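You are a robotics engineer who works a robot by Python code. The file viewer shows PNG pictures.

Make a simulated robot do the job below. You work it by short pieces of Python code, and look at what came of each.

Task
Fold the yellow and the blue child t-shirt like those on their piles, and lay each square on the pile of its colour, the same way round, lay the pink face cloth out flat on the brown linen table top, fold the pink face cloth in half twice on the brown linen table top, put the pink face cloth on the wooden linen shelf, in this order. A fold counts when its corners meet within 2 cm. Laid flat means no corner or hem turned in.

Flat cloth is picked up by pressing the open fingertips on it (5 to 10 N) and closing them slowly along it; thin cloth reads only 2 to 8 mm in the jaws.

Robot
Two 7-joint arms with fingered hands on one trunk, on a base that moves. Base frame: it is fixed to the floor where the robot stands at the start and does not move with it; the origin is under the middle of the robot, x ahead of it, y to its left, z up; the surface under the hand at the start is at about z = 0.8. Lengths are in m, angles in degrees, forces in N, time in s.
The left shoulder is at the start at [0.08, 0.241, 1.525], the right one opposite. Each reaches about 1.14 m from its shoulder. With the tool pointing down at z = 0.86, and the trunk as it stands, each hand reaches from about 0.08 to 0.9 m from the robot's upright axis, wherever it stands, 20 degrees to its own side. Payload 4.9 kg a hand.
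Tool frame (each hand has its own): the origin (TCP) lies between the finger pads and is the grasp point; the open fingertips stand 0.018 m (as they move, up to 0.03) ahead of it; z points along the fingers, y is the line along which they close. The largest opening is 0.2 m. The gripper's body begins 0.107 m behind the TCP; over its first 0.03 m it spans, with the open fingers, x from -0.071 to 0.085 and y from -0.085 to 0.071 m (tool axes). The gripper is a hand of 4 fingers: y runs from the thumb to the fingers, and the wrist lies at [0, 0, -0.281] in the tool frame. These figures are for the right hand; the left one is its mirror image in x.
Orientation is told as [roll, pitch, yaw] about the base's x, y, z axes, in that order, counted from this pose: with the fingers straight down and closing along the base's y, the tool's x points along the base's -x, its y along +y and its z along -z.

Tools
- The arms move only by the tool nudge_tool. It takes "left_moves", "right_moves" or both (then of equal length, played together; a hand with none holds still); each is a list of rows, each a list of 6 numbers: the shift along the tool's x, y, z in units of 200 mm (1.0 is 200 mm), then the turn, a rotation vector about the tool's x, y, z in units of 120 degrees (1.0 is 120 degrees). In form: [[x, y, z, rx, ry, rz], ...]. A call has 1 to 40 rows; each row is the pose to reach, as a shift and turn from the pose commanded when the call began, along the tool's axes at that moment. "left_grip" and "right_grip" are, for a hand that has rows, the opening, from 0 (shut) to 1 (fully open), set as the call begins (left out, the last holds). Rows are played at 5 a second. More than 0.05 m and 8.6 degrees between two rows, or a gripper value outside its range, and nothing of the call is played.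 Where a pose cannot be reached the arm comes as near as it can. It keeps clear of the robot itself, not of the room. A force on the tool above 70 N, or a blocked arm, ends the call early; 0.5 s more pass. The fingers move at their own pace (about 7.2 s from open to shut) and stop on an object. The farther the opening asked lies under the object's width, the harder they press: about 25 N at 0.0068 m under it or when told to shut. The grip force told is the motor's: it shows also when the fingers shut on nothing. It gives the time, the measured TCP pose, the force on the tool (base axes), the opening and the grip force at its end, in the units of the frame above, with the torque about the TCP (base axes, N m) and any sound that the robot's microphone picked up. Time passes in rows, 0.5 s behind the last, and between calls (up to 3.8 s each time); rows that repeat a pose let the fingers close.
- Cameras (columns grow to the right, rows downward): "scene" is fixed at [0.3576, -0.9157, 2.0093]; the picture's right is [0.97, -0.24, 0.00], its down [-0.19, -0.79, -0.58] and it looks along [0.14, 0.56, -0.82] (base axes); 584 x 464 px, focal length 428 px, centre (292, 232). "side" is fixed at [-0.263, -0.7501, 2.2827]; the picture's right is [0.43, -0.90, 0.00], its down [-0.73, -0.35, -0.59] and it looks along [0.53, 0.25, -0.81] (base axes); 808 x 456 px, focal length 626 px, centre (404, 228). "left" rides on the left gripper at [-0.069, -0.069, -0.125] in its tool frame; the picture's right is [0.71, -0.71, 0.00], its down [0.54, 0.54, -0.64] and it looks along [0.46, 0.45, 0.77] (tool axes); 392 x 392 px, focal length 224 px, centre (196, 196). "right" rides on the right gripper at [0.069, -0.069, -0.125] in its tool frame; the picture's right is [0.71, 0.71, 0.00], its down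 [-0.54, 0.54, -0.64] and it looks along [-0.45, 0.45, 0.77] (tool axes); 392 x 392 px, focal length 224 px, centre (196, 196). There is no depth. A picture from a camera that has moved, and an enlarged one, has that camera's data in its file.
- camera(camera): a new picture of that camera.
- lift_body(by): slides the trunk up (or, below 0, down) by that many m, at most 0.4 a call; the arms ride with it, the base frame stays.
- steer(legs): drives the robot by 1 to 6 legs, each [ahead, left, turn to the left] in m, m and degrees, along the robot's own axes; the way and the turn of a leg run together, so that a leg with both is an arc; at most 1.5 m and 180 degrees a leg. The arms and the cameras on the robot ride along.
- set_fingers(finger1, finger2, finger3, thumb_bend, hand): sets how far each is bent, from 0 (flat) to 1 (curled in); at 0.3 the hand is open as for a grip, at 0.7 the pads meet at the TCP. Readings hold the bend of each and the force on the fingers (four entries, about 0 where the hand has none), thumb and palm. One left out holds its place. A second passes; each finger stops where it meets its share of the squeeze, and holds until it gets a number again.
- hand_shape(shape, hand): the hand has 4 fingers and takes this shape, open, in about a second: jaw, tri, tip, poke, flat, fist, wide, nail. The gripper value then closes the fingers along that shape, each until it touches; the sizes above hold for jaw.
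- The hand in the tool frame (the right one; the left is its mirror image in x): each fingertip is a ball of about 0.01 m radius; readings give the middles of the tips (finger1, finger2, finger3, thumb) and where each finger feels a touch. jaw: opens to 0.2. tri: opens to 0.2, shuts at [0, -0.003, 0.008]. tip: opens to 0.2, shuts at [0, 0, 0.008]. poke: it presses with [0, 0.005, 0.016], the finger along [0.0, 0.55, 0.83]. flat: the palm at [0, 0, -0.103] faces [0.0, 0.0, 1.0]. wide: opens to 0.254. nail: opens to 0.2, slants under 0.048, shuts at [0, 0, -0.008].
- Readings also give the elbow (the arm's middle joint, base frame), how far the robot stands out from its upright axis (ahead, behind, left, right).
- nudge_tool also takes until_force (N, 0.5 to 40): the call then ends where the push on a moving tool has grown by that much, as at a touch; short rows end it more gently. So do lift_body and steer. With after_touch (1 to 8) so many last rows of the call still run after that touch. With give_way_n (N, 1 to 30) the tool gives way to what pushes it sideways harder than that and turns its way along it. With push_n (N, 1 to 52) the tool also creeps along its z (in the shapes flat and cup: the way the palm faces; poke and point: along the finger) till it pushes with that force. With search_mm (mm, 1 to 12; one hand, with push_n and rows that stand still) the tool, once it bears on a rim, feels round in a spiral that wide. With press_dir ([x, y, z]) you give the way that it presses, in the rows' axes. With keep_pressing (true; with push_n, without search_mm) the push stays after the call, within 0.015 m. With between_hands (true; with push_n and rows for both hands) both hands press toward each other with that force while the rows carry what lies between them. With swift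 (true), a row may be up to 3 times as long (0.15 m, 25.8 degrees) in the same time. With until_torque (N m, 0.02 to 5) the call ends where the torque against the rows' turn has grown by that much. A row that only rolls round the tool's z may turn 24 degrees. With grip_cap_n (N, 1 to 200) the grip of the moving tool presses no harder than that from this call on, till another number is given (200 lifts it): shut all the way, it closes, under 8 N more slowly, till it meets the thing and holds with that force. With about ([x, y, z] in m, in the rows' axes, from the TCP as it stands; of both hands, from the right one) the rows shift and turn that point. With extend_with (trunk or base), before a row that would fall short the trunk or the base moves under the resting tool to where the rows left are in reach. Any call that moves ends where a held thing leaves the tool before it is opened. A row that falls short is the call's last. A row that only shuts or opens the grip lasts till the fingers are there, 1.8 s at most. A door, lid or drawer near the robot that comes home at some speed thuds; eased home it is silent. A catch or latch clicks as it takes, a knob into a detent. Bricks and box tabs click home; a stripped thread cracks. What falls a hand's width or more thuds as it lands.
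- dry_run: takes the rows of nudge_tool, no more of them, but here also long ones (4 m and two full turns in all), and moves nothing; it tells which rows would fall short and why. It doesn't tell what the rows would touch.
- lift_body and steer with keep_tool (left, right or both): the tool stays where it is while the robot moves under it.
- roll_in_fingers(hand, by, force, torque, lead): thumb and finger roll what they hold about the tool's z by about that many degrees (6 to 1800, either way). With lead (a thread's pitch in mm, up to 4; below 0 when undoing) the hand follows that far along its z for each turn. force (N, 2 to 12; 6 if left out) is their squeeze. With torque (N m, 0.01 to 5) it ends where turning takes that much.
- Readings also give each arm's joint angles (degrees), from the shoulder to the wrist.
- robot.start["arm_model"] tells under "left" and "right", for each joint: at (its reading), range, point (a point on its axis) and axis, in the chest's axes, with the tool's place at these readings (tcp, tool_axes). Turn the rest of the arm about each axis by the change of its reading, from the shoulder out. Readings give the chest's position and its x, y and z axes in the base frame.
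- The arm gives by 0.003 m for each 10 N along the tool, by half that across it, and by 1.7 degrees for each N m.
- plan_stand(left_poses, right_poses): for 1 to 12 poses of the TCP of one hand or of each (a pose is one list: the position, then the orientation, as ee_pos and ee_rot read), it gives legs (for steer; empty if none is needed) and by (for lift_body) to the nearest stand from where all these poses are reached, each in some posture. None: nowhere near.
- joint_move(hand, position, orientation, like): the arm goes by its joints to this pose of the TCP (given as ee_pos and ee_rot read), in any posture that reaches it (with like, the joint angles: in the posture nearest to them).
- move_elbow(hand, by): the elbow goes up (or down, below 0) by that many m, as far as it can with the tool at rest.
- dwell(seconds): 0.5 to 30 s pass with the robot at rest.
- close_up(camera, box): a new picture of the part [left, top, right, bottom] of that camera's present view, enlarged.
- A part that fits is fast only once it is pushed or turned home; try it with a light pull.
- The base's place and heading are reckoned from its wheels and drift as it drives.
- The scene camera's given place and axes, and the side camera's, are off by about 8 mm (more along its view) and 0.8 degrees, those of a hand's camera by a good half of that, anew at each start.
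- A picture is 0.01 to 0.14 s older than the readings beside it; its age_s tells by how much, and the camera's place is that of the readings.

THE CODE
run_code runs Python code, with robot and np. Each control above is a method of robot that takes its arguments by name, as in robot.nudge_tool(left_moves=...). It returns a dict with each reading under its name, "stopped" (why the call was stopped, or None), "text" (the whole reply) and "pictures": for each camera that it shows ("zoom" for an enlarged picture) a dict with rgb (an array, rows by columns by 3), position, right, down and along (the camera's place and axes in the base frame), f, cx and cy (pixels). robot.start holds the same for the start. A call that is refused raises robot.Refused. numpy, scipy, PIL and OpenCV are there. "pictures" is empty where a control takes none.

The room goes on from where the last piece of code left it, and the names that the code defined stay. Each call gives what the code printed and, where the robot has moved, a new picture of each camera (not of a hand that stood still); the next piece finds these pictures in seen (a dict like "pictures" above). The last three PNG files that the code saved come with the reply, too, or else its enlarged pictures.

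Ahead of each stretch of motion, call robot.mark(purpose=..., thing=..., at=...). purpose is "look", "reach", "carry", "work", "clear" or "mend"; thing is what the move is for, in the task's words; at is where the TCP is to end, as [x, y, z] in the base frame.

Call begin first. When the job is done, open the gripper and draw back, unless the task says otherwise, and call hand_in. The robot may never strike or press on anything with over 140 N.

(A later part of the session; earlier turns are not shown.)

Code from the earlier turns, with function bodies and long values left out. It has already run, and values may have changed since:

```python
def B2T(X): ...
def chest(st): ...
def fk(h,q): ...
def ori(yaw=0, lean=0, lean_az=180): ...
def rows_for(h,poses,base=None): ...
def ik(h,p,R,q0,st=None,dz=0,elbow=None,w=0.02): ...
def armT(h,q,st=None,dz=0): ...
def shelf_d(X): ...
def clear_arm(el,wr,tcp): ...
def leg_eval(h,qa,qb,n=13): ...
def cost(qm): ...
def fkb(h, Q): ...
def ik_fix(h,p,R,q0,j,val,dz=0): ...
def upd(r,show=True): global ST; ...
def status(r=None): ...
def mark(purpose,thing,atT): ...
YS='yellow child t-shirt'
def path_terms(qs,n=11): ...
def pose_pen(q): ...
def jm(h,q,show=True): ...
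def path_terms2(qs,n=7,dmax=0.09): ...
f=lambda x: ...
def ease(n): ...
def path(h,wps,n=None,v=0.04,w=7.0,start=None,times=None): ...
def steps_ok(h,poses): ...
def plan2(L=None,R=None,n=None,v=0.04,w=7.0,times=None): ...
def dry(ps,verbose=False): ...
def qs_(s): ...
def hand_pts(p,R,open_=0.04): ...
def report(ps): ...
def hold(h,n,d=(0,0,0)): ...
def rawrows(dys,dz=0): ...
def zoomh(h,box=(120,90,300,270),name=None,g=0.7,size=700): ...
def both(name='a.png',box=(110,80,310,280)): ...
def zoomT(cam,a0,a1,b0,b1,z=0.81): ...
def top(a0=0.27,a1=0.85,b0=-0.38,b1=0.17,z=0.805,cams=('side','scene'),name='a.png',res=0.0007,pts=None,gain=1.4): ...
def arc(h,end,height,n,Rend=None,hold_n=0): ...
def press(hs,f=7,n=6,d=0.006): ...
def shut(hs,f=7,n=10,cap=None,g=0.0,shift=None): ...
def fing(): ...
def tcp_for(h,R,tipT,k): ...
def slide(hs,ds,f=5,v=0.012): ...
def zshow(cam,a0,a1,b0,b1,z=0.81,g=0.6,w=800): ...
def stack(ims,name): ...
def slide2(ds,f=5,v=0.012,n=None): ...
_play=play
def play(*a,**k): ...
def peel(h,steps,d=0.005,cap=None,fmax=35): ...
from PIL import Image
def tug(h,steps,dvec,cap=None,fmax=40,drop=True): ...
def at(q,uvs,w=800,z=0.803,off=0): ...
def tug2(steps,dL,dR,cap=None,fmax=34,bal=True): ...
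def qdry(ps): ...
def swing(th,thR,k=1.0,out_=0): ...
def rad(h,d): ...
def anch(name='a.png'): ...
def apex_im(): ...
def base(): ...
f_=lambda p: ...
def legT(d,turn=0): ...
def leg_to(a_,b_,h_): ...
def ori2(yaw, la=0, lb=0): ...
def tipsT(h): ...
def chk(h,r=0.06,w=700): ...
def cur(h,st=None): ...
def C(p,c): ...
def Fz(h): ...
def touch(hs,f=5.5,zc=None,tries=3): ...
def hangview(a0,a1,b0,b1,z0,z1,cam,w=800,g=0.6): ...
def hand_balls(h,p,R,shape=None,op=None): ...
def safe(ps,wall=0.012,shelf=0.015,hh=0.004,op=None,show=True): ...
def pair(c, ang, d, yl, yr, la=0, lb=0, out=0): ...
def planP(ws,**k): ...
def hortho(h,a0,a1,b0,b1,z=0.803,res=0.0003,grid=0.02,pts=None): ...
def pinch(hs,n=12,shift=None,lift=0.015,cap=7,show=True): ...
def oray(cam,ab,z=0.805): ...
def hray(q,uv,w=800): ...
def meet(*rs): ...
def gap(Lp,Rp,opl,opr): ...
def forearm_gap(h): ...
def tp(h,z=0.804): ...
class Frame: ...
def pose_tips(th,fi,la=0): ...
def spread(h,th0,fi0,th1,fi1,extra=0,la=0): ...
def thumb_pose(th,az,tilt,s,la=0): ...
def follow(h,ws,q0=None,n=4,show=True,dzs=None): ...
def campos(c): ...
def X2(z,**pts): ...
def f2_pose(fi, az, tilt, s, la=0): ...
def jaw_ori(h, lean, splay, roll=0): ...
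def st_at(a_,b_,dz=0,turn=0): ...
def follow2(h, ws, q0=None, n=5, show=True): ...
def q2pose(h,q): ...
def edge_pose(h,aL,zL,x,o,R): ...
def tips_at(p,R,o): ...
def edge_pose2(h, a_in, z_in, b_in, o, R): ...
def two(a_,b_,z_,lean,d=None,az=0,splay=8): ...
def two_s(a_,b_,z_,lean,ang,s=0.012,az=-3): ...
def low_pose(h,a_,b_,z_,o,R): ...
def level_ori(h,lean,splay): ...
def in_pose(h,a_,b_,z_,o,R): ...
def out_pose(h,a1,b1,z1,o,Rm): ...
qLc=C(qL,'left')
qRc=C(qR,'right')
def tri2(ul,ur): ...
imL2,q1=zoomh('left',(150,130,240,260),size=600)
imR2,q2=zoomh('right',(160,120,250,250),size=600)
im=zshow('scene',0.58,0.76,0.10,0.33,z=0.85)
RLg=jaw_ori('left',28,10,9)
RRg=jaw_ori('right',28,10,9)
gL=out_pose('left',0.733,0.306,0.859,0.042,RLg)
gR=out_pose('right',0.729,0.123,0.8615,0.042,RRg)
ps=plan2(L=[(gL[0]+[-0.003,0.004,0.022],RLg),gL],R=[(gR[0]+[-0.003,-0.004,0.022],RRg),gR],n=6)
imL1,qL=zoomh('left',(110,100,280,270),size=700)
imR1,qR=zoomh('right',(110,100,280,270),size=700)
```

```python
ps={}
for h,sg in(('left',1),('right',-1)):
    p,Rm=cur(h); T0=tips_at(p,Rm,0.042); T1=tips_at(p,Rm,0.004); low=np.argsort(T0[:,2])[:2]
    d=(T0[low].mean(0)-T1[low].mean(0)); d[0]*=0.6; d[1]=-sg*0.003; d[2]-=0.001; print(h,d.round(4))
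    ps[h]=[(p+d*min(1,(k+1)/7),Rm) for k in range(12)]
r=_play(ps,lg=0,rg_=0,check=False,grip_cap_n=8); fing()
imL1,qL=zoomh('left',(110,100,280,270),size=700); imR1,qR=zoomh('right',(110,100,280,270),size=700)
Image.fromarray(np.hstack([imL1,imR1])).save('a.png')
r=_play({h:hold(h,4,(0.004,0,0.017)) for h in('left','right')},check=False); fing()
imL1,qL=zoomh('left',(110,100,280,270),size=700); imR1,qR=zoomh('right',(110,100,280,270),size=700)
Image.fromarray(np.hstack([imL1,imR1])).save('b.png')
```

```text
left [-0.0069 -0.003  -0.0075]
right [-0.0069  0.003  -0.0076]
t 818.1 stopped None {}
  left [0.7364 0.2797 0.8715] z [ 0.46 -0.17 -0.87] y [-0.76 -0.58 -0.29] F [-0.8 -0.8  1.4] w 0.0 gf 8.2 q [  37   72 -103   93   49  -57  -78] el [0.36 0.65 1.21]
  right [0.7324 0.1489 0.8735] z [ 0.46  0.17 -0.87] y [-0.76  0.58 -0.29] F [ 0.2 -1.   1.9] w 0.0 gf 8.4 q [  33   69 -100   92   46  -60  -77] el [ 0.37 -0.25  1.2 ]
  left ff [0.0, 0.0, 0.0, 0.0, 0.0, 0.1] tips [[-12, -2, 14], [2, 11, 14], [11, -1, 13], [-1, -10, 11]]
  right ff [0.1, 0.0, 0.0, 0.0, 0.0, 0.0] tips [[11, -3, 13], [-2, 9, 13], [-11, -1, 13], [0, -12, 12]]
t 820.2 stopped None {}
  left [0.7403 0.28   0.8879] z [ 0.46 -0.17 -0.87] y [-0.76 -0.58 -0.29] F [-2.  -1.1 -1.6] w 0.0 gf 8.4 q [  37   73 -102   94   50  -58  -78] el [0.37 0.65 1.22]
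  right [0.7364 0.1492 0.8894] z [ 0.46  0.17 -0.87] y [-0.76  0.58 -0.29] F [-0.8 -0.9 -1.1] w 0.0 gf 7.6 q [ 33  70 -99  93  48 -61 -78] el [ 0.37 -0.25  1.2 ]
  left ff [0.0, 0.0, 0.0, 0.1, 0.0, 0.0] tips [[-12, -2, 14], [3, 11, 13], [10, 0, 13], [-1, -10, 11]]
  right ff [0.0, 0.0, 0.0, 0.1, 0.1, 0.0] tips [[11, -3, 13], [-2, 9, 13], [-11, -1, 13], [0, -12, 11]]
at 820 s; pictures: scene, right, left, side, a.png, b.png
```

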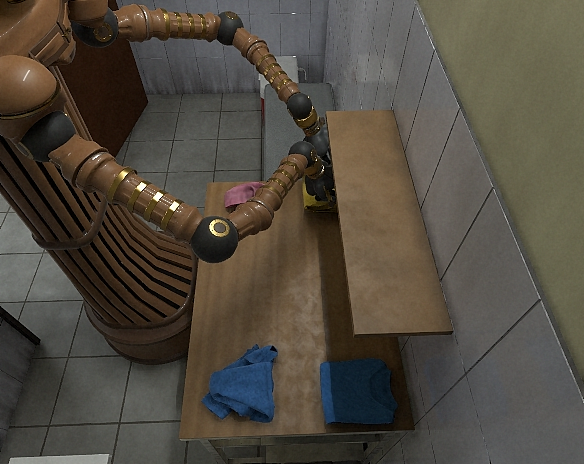

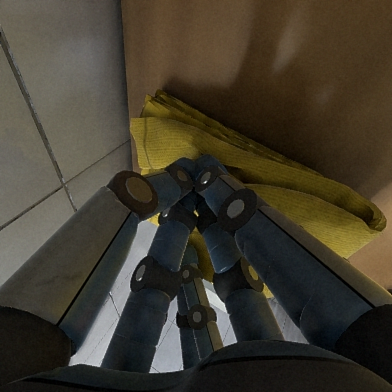

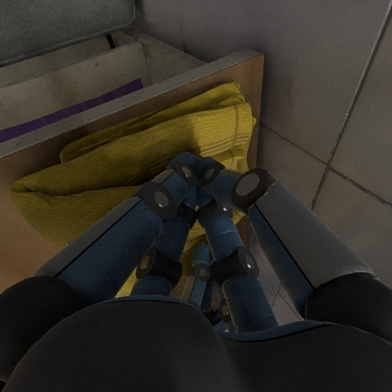

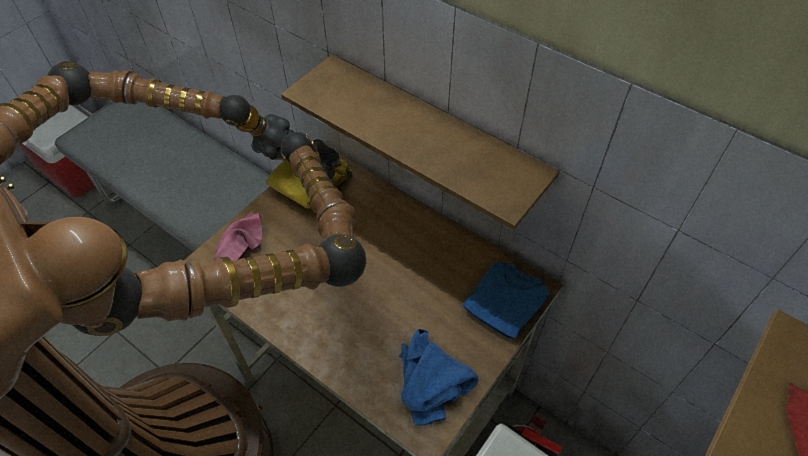

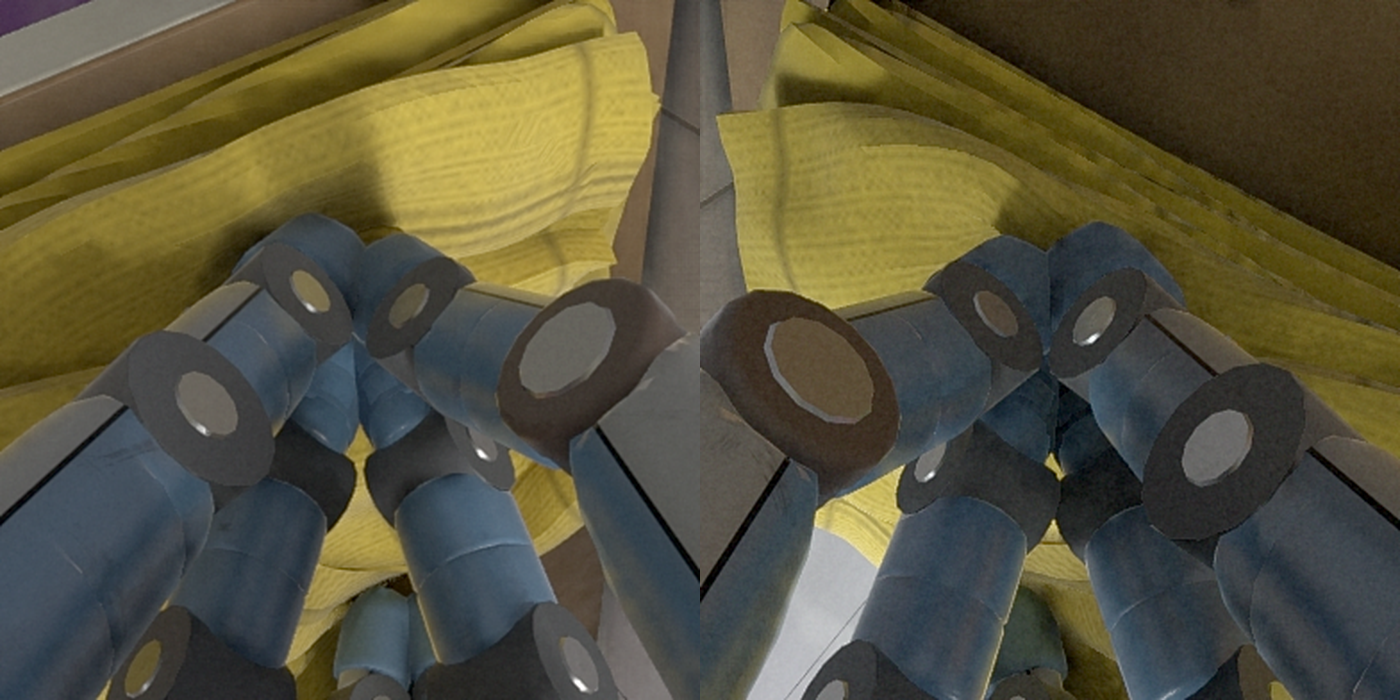

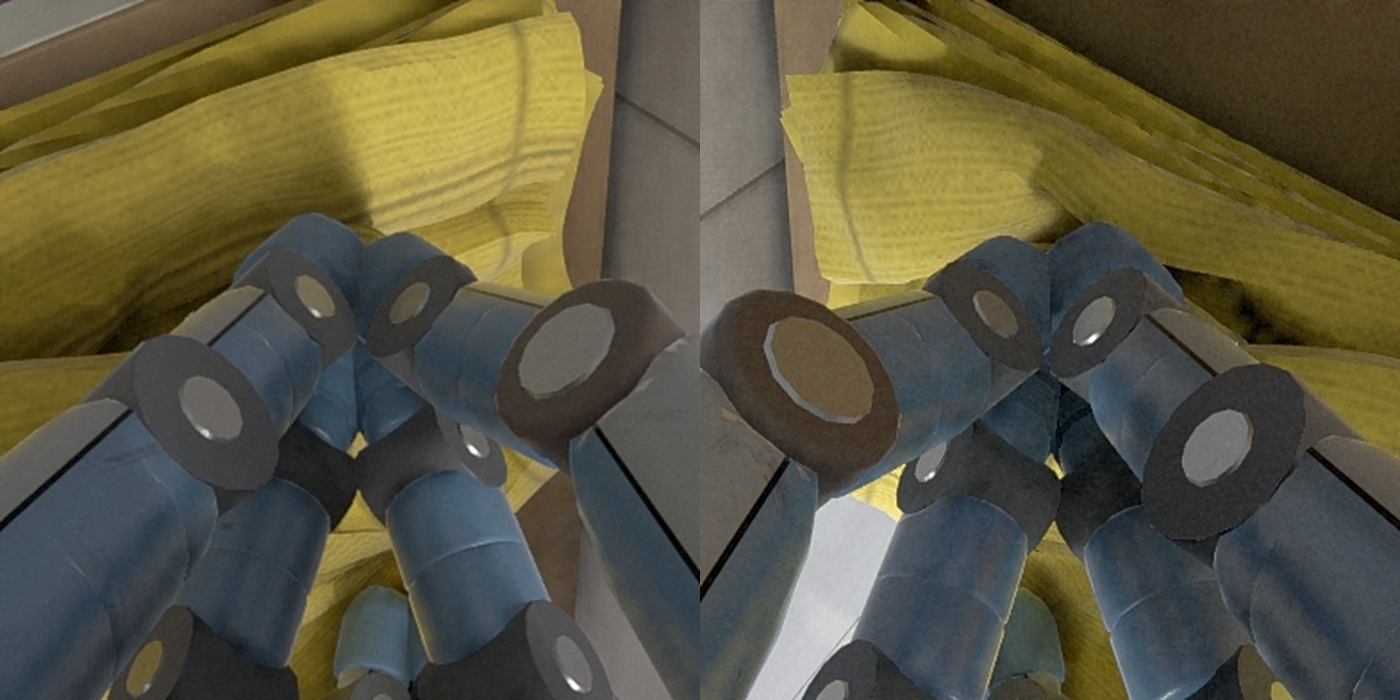

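```python
pl,Rl=cur('left'); pr,Rr=cur('right')
RL1=jaw_ori('left',35,10,9); RR1=jaw_ori('right',35,10,9)
Lw=[(pl+[0.025,0.004,0.006],jaw_ori('left',33,10,9)),(pl+[0.052,0.008,0.002],RL1),(pl+[0.058,0.009,-0.008],RL1)]
Rw=[(pr+[0.029,0.0,0.006],jaw_ori('right',33,10,9)),(pr+[0.059,0.002,0.002],RR1),(pr+[0.066,0.003,-0.008],RR1)]
ps=plan2(L=Lw,R=Rw,n=12)
safe(ps,wall=0.008,hh=0.002,shelf=0.01); dry(ps)
mark('work',YS,Rw[-1][0])
r=_play(ps,check=False); fing()
imL1,qL=zoomh('left',(60,70,290,300),size=750); imR1,qR=zoomh('right',(100,70,330,300),size=750)
Image.fromarray(np.hstack([imL1,imR1])).save('b.png')
top(0.58,0.89,0.08,0.37,z=0.85,name='a.png',res=0.00042,cams=('side',))
```

```text
left 12 rows; wall gap 0.039 shelf gap 0.094 zmin 0.856
right 12 rows; wall gap 0.034 shelf gap 0.028 zmin 0.858
hand-hand gap 0.010
t 825.1 stopped None {}
  left [0.7984 0.2893 0.8792] z [ 0.56 -0.17 -0.81] y [-0.72 -0.58 -0.38] F [-0.8  0.  -0.2] w 0.0 gf 7.5 q [  35   72 -102   86   44  -51  -79] el [0.37 0.64 1.21]
  right [0.8023 0.1522 0.8817] z [ 0.56  0.17 -0.81] y [-0.72  0.58 -0.38] F [-3.3 -0.6 -0.5] w 0.0 gf 7.9 q [ 29  69 -98  83  42 -54 -80] el [ 0.38 -0.22  1.2 ]
  left ff [0.0, 0.0, 0.0, 0.1, 0.0, 0.1] tips [[-12, -2, 14], [3, 11, 13], [10, 0, 13], [-1, -10, 11]]
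  right ff [0.0, 0.0, 0.1, 0.0, 0.0, 0.0] tips [[11, -3, 13], [-2, 9, 13], [-11, -1, 13], [0, -12, 11]]
at 826 s; pictures: scene, right, left, side, b.png, a.png
```

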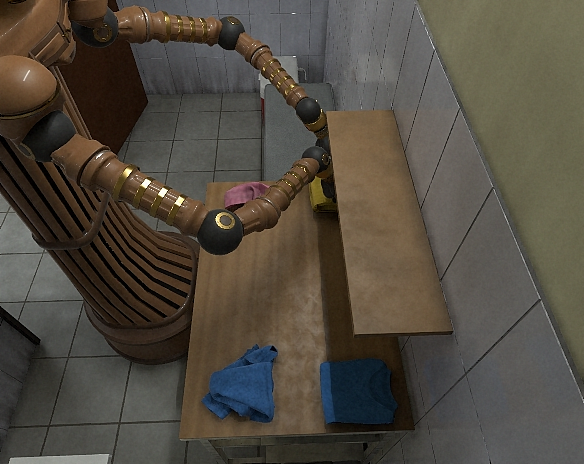

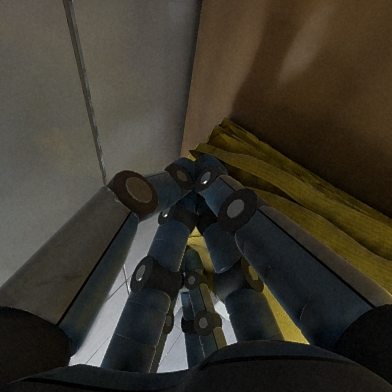

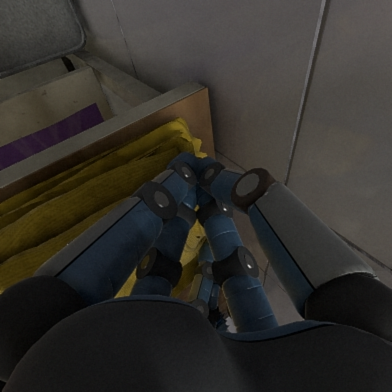

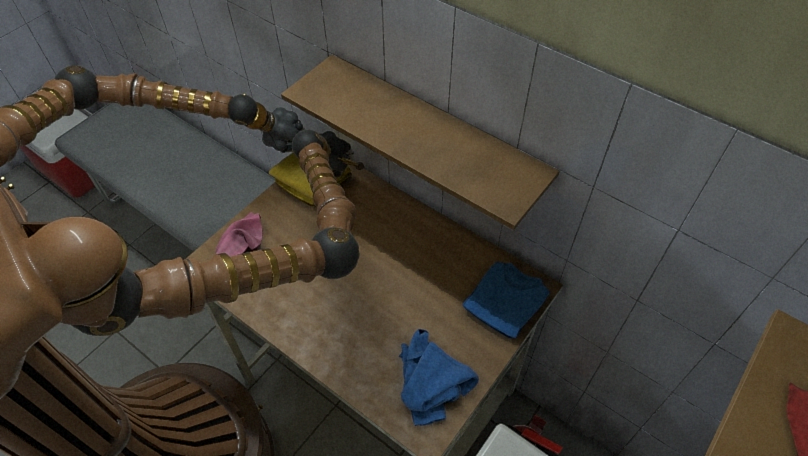

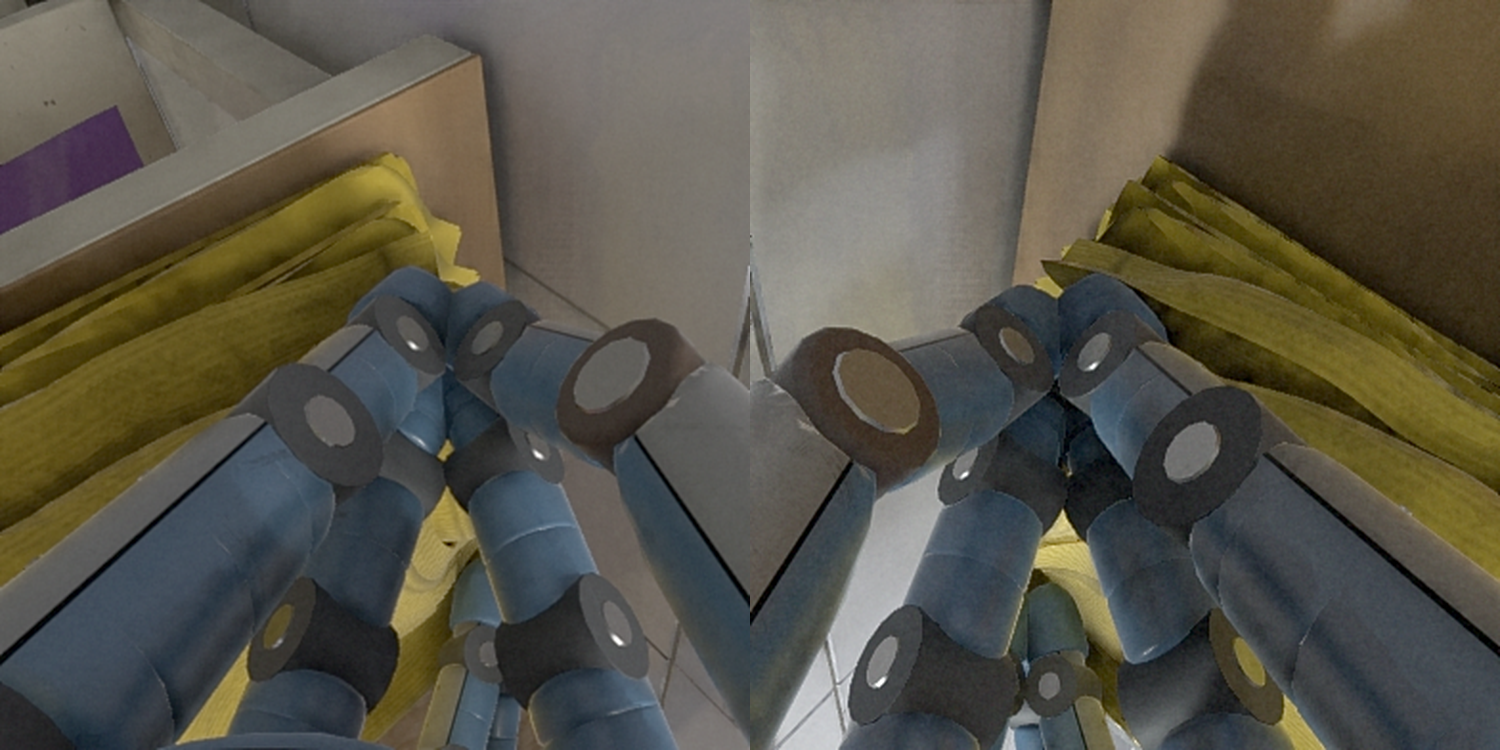

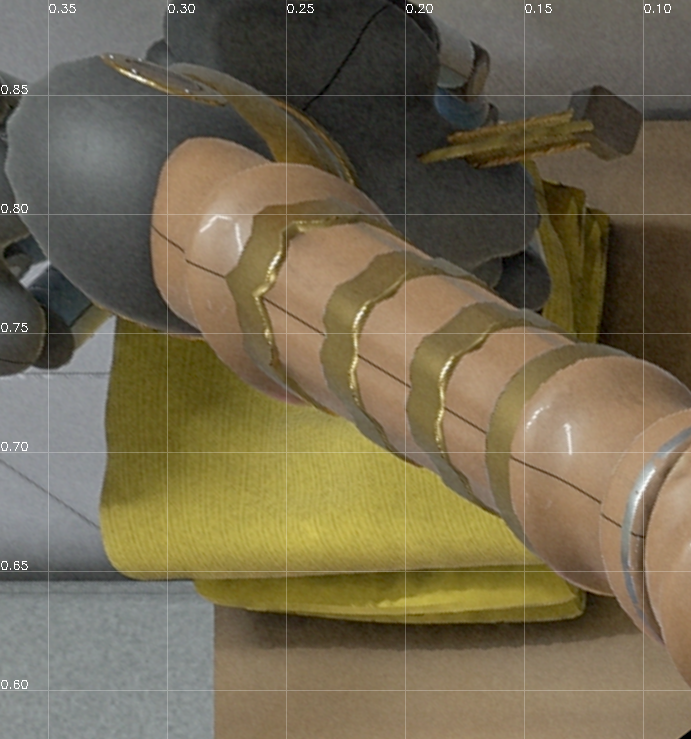

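```python
pl,Rl=cur('left'); pr,Rr=cur('right')
mark('clear',YS,[0.72,0.10,0.94])
ps={'left':[(pl+[0,0,-0.003]*np.array(min(1,(k+1)/2)),RL1) for k in range(6)],'right':[(pr+[0,0,-0.003]*np.array(min(1,(k+1)/2)),RR1) for k in range(6)]}
for h,p0_,sg in(('left',pl,1),('right',pr,-1)):
    Rm=RL1 if h=='left' else RR1
    ps[h]+=path(h,[(p0_+[-0.008,0,0.022],Rm),(np.array([0.735,0.222+sg*0.10,0.94]),jaw_ori(h,33,10,0))],n=8,start=ps[h][-1])
safe(ps,wall=0.008,hh=0.002,shelf=0.008,op=0.034); dry(ps)
r=_play(ps,lg=0.17,rg_=0.17,check=False); fing()
imL1,qL=zoomh('left',(90,70,300,280),size=750); imR1,qR=zoomh('right',(90,70,300,280),size=750)
Image.fromarray(np.hstack([imL1,imR1])).save('b.png')
a1_=hortho('left',0.66,0.88,0.12,0.34,z=0.858,res=0.0003); b1_=hortho('right',0.66,0.88,0.10,0.32,z=0.858,res=0.0003)
Image.fromarray(np.hstack([a1_,b1_])).save('c.png')
top(0.58,0.89,0.08,0.37,z=0.85,name='a.png',res=0.00042,cams=('side',))
```

```text
left 14 rows; wall gap 0.031 shelf gap 0.094 zmin 0.848
right 14 rows; wall gap 0.027 shelf gap 0.015 zmin 0.850
hand-hand gap 0.008
t 829.0 stopped None {}
  left [0.7349 0.3219 0.9405] z [ 0.54 -0.17 -0.82] y [-0.66 -0.7  -0.29] F [-0.2 -0.2 -0.6] w 0.0343 gf 0.1 q [  45   74 -100  102   45  -60  -69] el [0.34 0.7  1.23]
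  right [0.7344 0.1221 0.9404] z [ 0.54  0.17 -0.82] y [-0.65  0.7  -0.29] F [-0.6  0.1 -0.7] w 0.0346 gf 0.1 q [ 39  70 -96 100  42 -64 -68] el [ 0.35 -0.28  1.2 ]
  left ff [0.0, 0.0, 0.0, 0.0, 0.1, 0.0] tips [[-27, 1, 8], [0, 27, 8], [26, 0, 8], [0, -27, 8]]
  right ff [0.0, 0.0, 0.0, 0.0, 0.0, 0.0] tips [[27, 0, 9], [1, 26, 8], [-27, 0, 8], [0, -26, 9]]
at 829 s; pictures: scene, right, left, side, b.png, c.png, a.png
```

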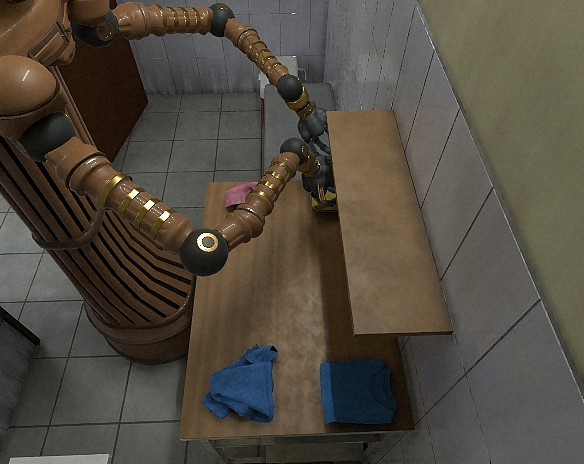

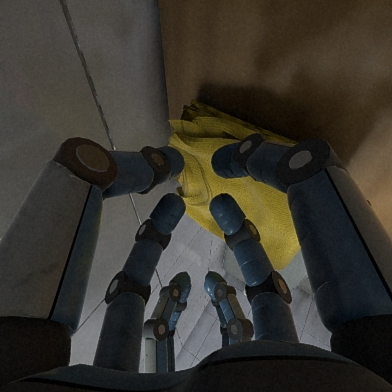

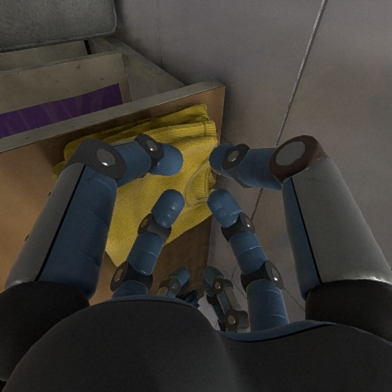

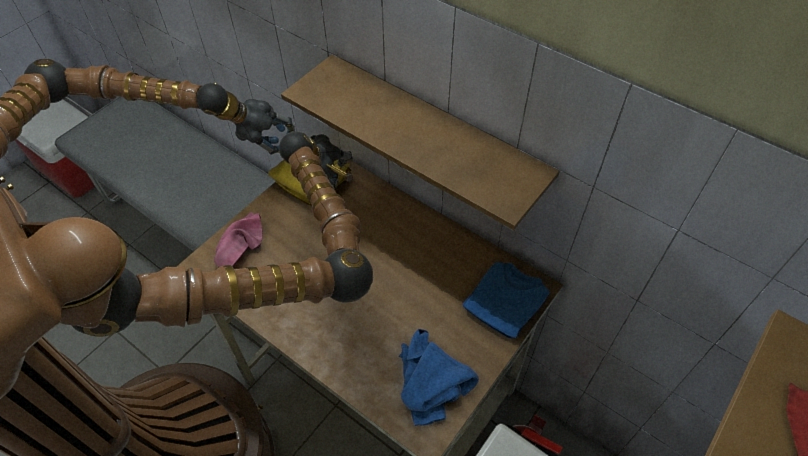

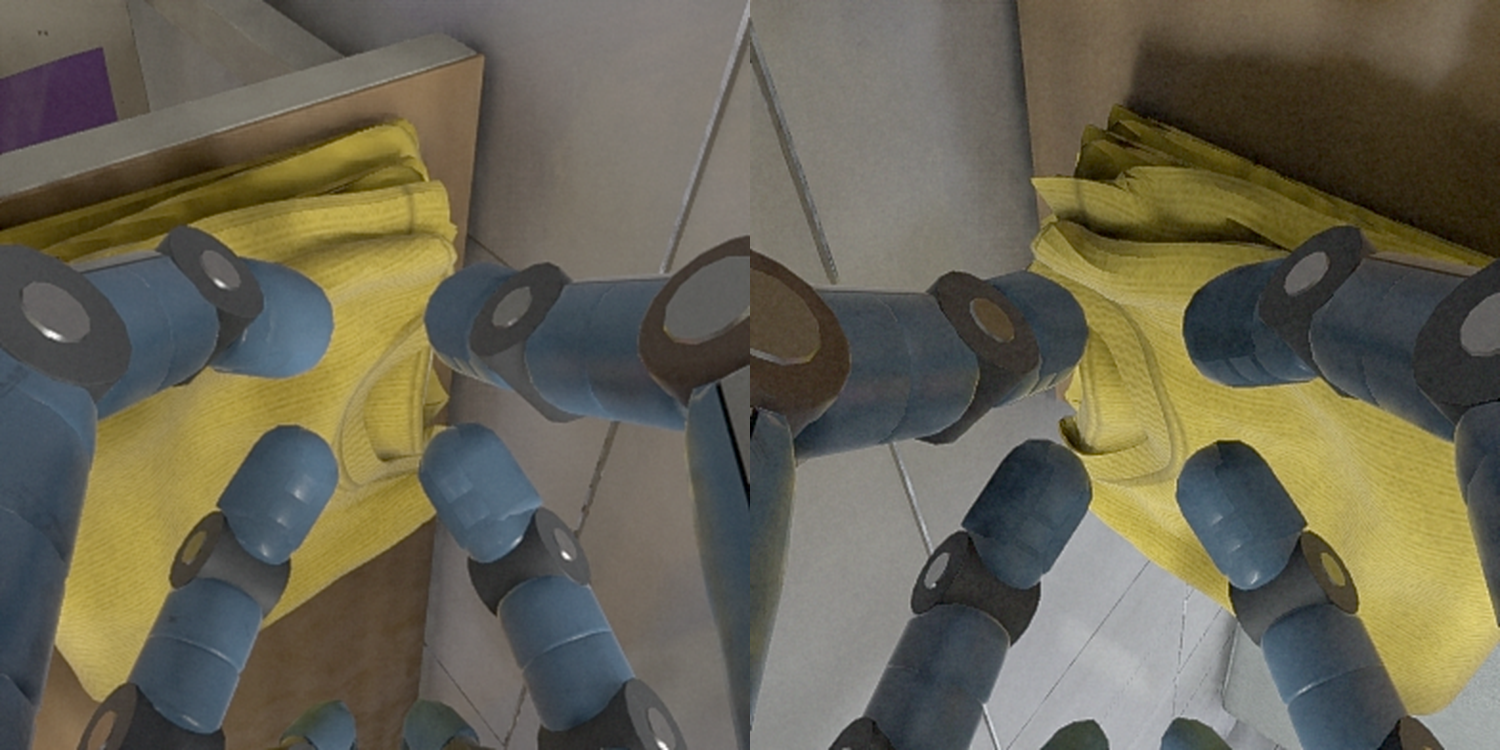

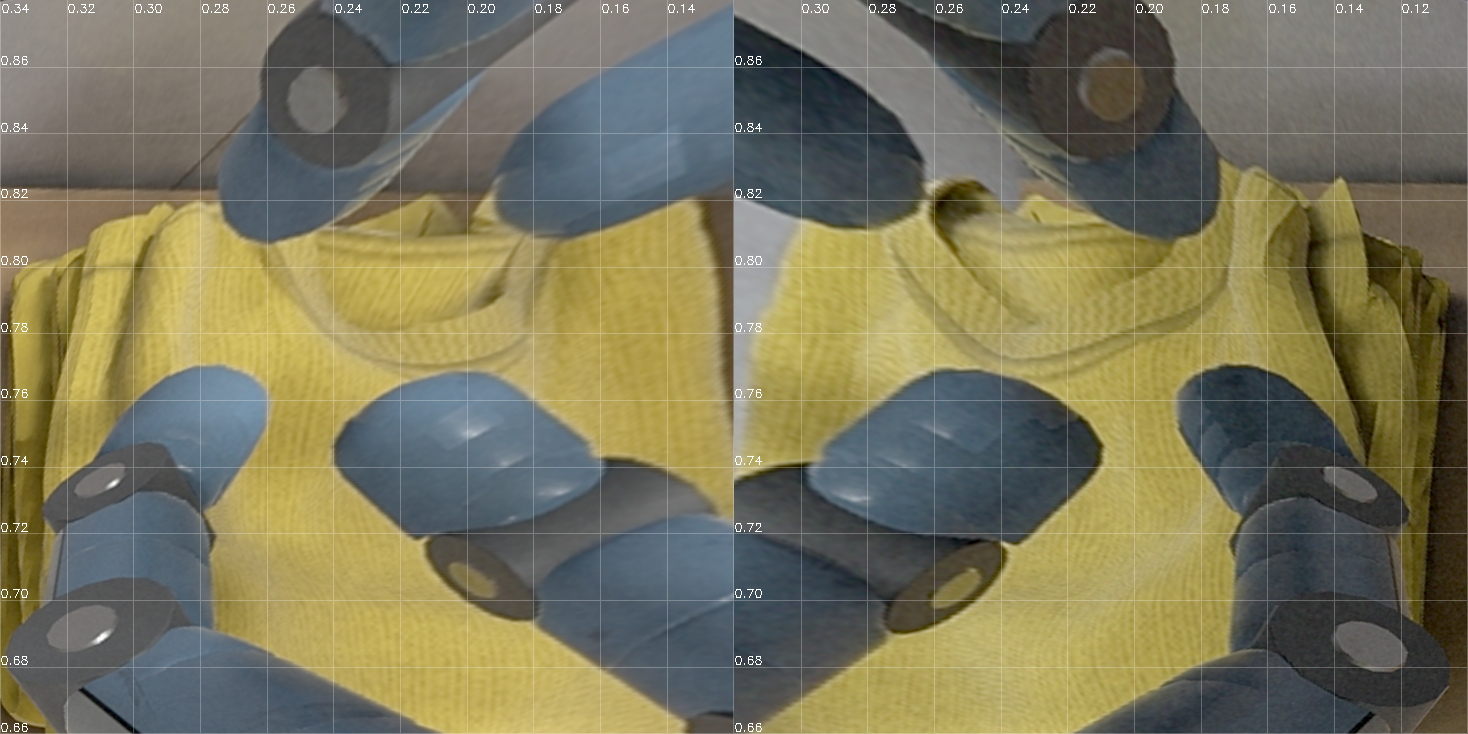

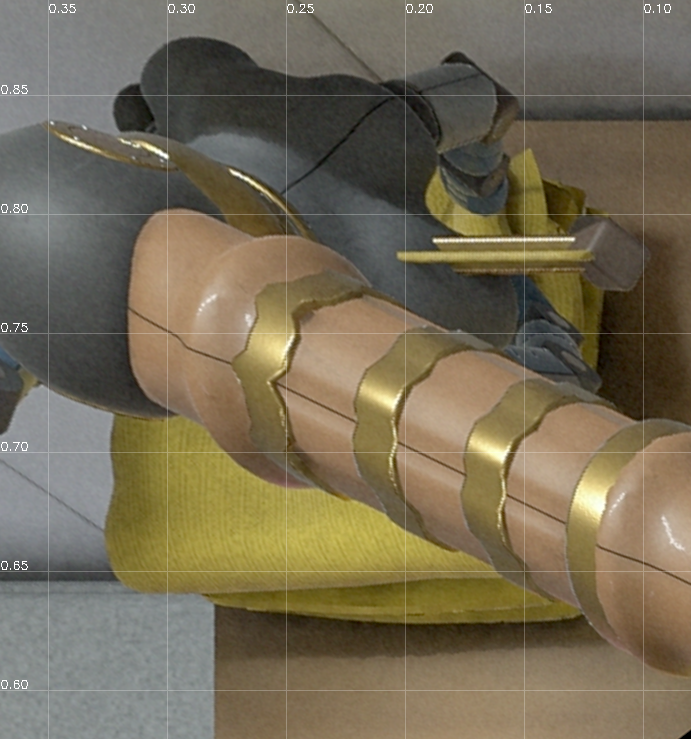

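```python
imR1,qR=zoomh('right',(155,95,245,185),size=800); imL1,qL=zoomh('left',(165,95,235,165),size=800)
Image.fromarray(np.hstack([imL1,imR1])).save('b.png')
im,q=zshow('side',0.76,0.86,0.11,0.19,z=0.85); Image.fromarray(im).save('a.png')
im,q=zshow('scene',0.62,0.75,0.10,0.2,z=0.85); Image.fromarray(im).save('c.png')
```

```text
at 829 s; pictures: b.png, a.png, c.png
```

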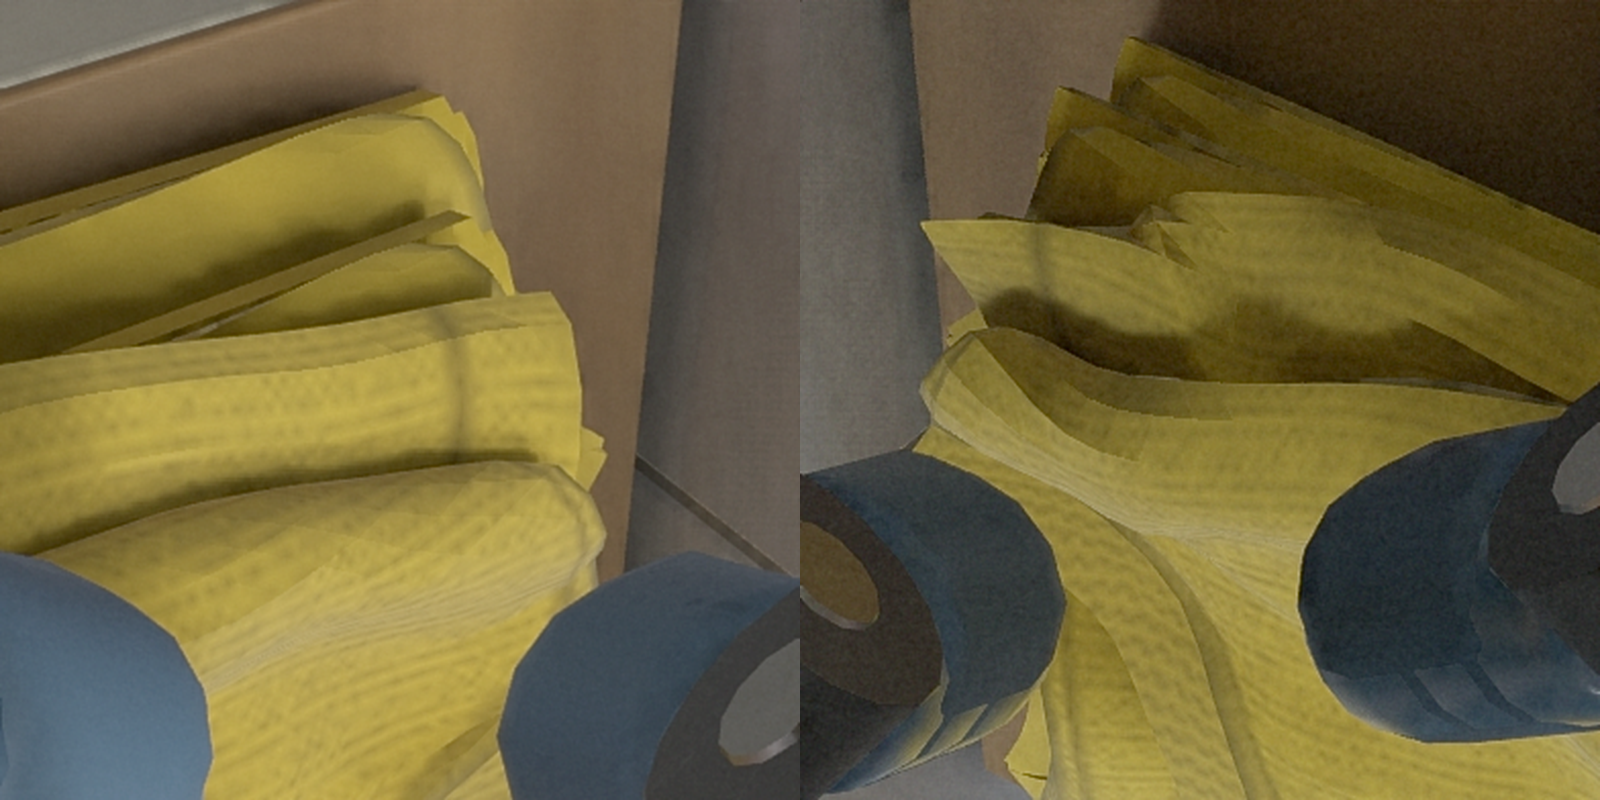

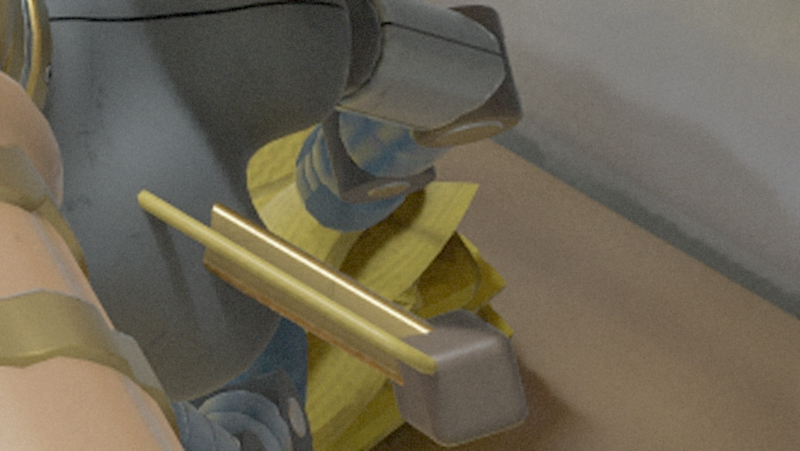

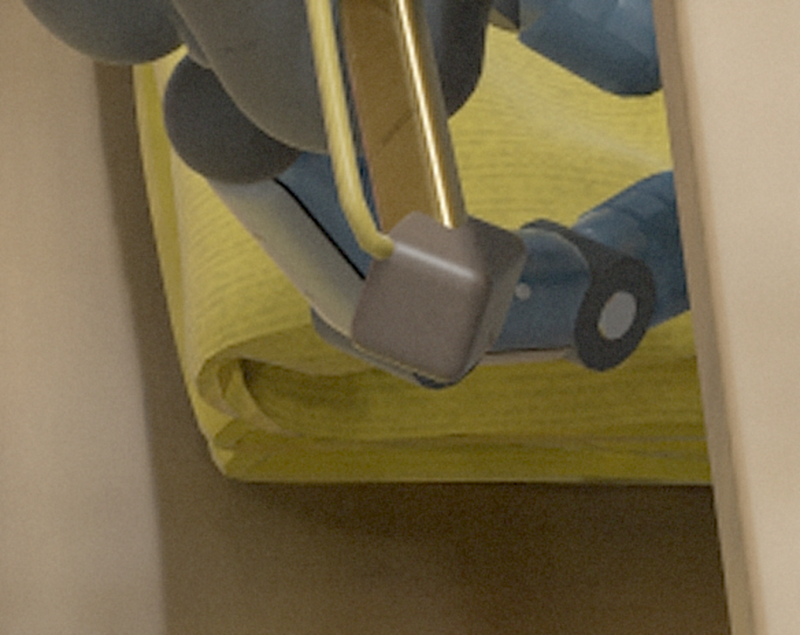

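```python
qLc=C(qL,'left'); qRc=C(qR,'right')
for z in(0.855,0.865,0.875):
    print(z,'L',at(qLc,[(545,465),(400,470),(200,510),(552,294)],800,z).round(3).tolist())
    print(z,'R',at(qRc,[(185,330),(350,378),(600,385),(122,222),(185,215),(350,215)],800,z).round(3).tolist())
print(meet(hray(qRc,(122,222),800),oray('side',(0.827,0.150),0.85)))
imL1,q1=zoomh('left',(160,170,240,250),size=700); imR1,q2=zoomh('right',(160,170,240,250),size=700)
Image.fromarray(np.hstack([imL1,imR1])).save('b.png')
```

```text
0.855 L [[0.814, 0.29, 0.855], [0.795, 0.297, 0.855], [0.772, 0.301, 0.855], [0.813, 0.31, 0.855]]
0.855 R [[0.821, 0.152, 0.855], [0.795, 0.15, 0.855], [0.761, 0.138, 0.855], [0.829, 0.14, 0.855], [0.819, 0.136, 0.855], [0.795, 0.128, 0.855]]
0.865 L [[0.806, 0.299, 0.865], [0.788, 0.305, 0.865], [0.767, 0.309, 0.865], [0.805, 0.318, 0.865]]
0.865 R [[0.812, 0.144, 0.865], [0.788, 0.141, 0.865], [0.756, 0.13, 0.865], [0.82, 0.132, 0.865], [0.811, 0.128, 0.865], [0.788, 0.12, 0.865]]
0.875 L [[0.798, 0.308, 0.875], [0.782, 0.313, 0.875], [0.761, 0.317, 0.875], [0.797, 0.325, 0.875]]
0.875 R [[0.804, 0.135, 0.875], [0.781, 0.133, 0.875], [0.752, 0.122, 0.875], [0.812, 0.124, 0.875], [0.803, 0.12, 0.875], [0.781, 0.113, 0.875]]
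(array([0.8171, 0.1343, 0.8675]), [0.0042, 0.0042])
at 829 s; pictures: b.png
```

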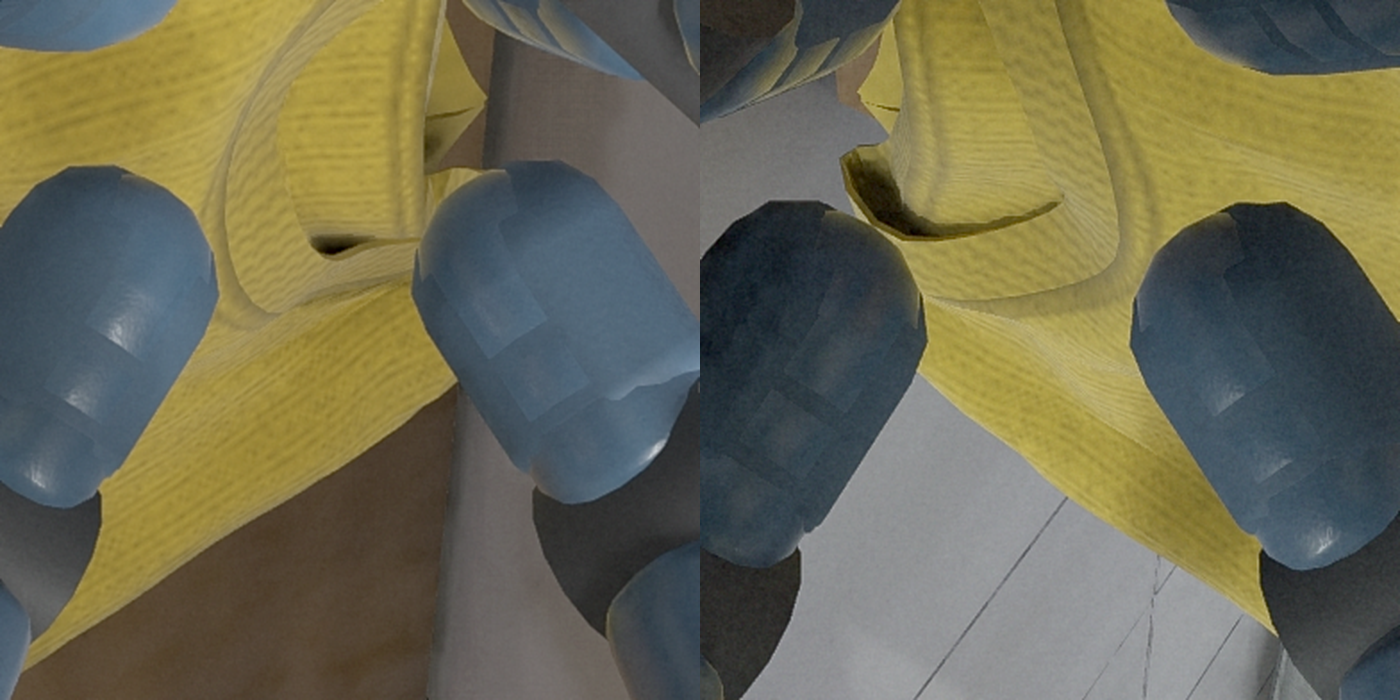

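```python
q1c=C(q1,'left'); q2c=C(q2,'right')
for z in(0.855,0.86,0.865,0.87,0.875):
    print(z,'Rroll from L',at(q1c,[(455,387),(300,490),(100,615)],700,z)[:,:2].round(3).tolist(),' from R',at(qRc,[(185,330),(350,378),(600,385)],800,z)[:,:2].round(3).tolist())
for z in(0.855,0.86,0.865,0.87,0.875):
    print(z,'Lroll from R',at(q2c,[(220,375),(400,520),(575,635)],700,z)[:,:2].round(3).tolist(),' from L',at(qLc,[(545,465),(400,470),(200,510)],800,z)[:,:2].round(3).tolist())
```

```text
0.855 Rroll from L [[0.823, 0.125], [0.786, 0.12], [0.74, 0.115]]  from R [[0.821, 0.152], [0.795, 0.15], [0.761, 0.138]]
0.86 Rroll from L [[0.819, 0.134], [0.782, 0.129], [0.738, 0.124]]  from R [[0.816, 0.148], [0.792, 0.146], [0.759, 0.134]]
0.865 Rroll from L [[0.814, 0.143], [0.779, 0.138], [0.737, 0.134]]  from R [[0.812, 0.144], [0.788, 0.141], [0.756, 0.13]]
0.87 Rroll from L [[0.81, 0.152], [0.776, 0.147], [0.735, 0.143]]  from R [[0.808, 0.139], [0.785, 0.137], [0.754, 0.126]]
0.875 Rroll from L [[0.806, 0.161], [0.773, 0.156], [0.733, 0.152]]  from R [[0.804, 0.135], [0.781, 0.133], [0.752, 0.122]]
0.855 Lroll from R [[0.816, 0.305], [0.775, 0.321], [0.737, 0.327]]  from L [[0.814, 0.29], [0.795, 0.297], [0.772, 0.301]]
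0.86 Lroll from R [[0.812, 0.296], [0.772, 0.312], [0.736, 0.318]]  from L [[0.81, 0.295], [0.792, 0.301], [0.77, 0.305]]
0.865 Lroll from R [[0.808, 0.288], [0.77, 0.302], [0.734, 0.308]]  from L [[0.806, 0.299], [0.788, 0.305], [0.767, 0.309]]
0.87 Lroll from R [[0.804, 0.279], [0.767, 0.293], [0.732, 0.299]]  from L [[0.802, 0.303], [0.785, 0.309], [0.764, 0.313]]
0.875 Lroll from R [[0.8, 0.27], [0.764, 0.284], [0.73, 0.289]]  from L [[0.798, 0.308], [0.782, 0.313], [0.761, 0.317]]
at 829 s; pictures: none, as the robot has not moved
```

```python
RLg=jaw_ori('left',33,10,9); RRg=jaw_ori('right',33,10,9)
gL=out_pose('left',0.788,0.311,0.861,0.042,RLg); gR=out_pose('right',0.788,0.130,0.865,0.042,RRg)
print(tips_at(*gL,0.042).round(3).tolist()); print(tips_at(*gR,0.042).round(3).tolist())
ps=plan2(L=[(gL[0]+[-0.010,0.004,0.022],RLg),gL],R=[(gR[0]+[-0.012,-0.004,0.020],RRg),gR],n=8)
safe(ps,wall=0.008,hh=0.002,shelf=0.01,op=0.042); dry(ps)
mark('mend',YS,gR[0])
r=_play(ps,lg=0.21,rg_=0.21,check=False)
print(tipsT('left').round(3)); print(tipsT('right').round(3))
imL1,qL=zoomh('left',(110,100,280,270),size=700); imR1,qR=zoomh('right',(110,100,280,270),size=700)
Image.fromarray(np.hstack([imL1,imR1])).save('b.png')
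```

```text
[[0.814, 0.262, 0.888], [0.778, 0.268, 0.864], [0.788, 0.311, 0.861], [0.824, 0.304, 0.886]]
[[0.788, 0.13, 0.865], [0.778, 0.173, 0.868], [0.814, 0.179, 0.892], [0.824, 0.137, 0.89]]
left 8 rows; wall gap 0.029 shelf gap 0.093 zmin 0.851
right 8 rows; wall gap 0.029 shelf gap 0.015 zmin 0.855
hand-hand gap 0.002
t 830.9 stopped None {}
  left [0.7967 0.2878 0.8812] z [ 0.53 -0.18 -0.83] y [-0.74 -0.58 -0.35] F [-1.1 -0.3 -0.9] w 0.0418 gf 0.0 q [  35   72 -101   86   47  -52  -81] el [0.38 0.63 1.21]
  right [0.7974 0.1535 0.8839] z [ 0.53  0.17 -0.83] y [-0.73  0.58 -0.35] F [-2.5 -1.2  0.8] w 0.043 gf 0.1 q [ 29  70 -97  83  45 -56 -80] el [ 0.38 -0.22  1.2 ]
[[0.788 0.31  0.861]
 [0.779 0.269 0.865]
 [0.814 0.262 0.888]
 [0.824 0.304 0.885]]
[[0.789 0.13  0.863]
 [0.779 0.172 0.866]
 [0.815 0.18  0.891]
 [0.824 0.137 0.888]]
at 831 s; pictures: scene, right, left, side, b.png
```

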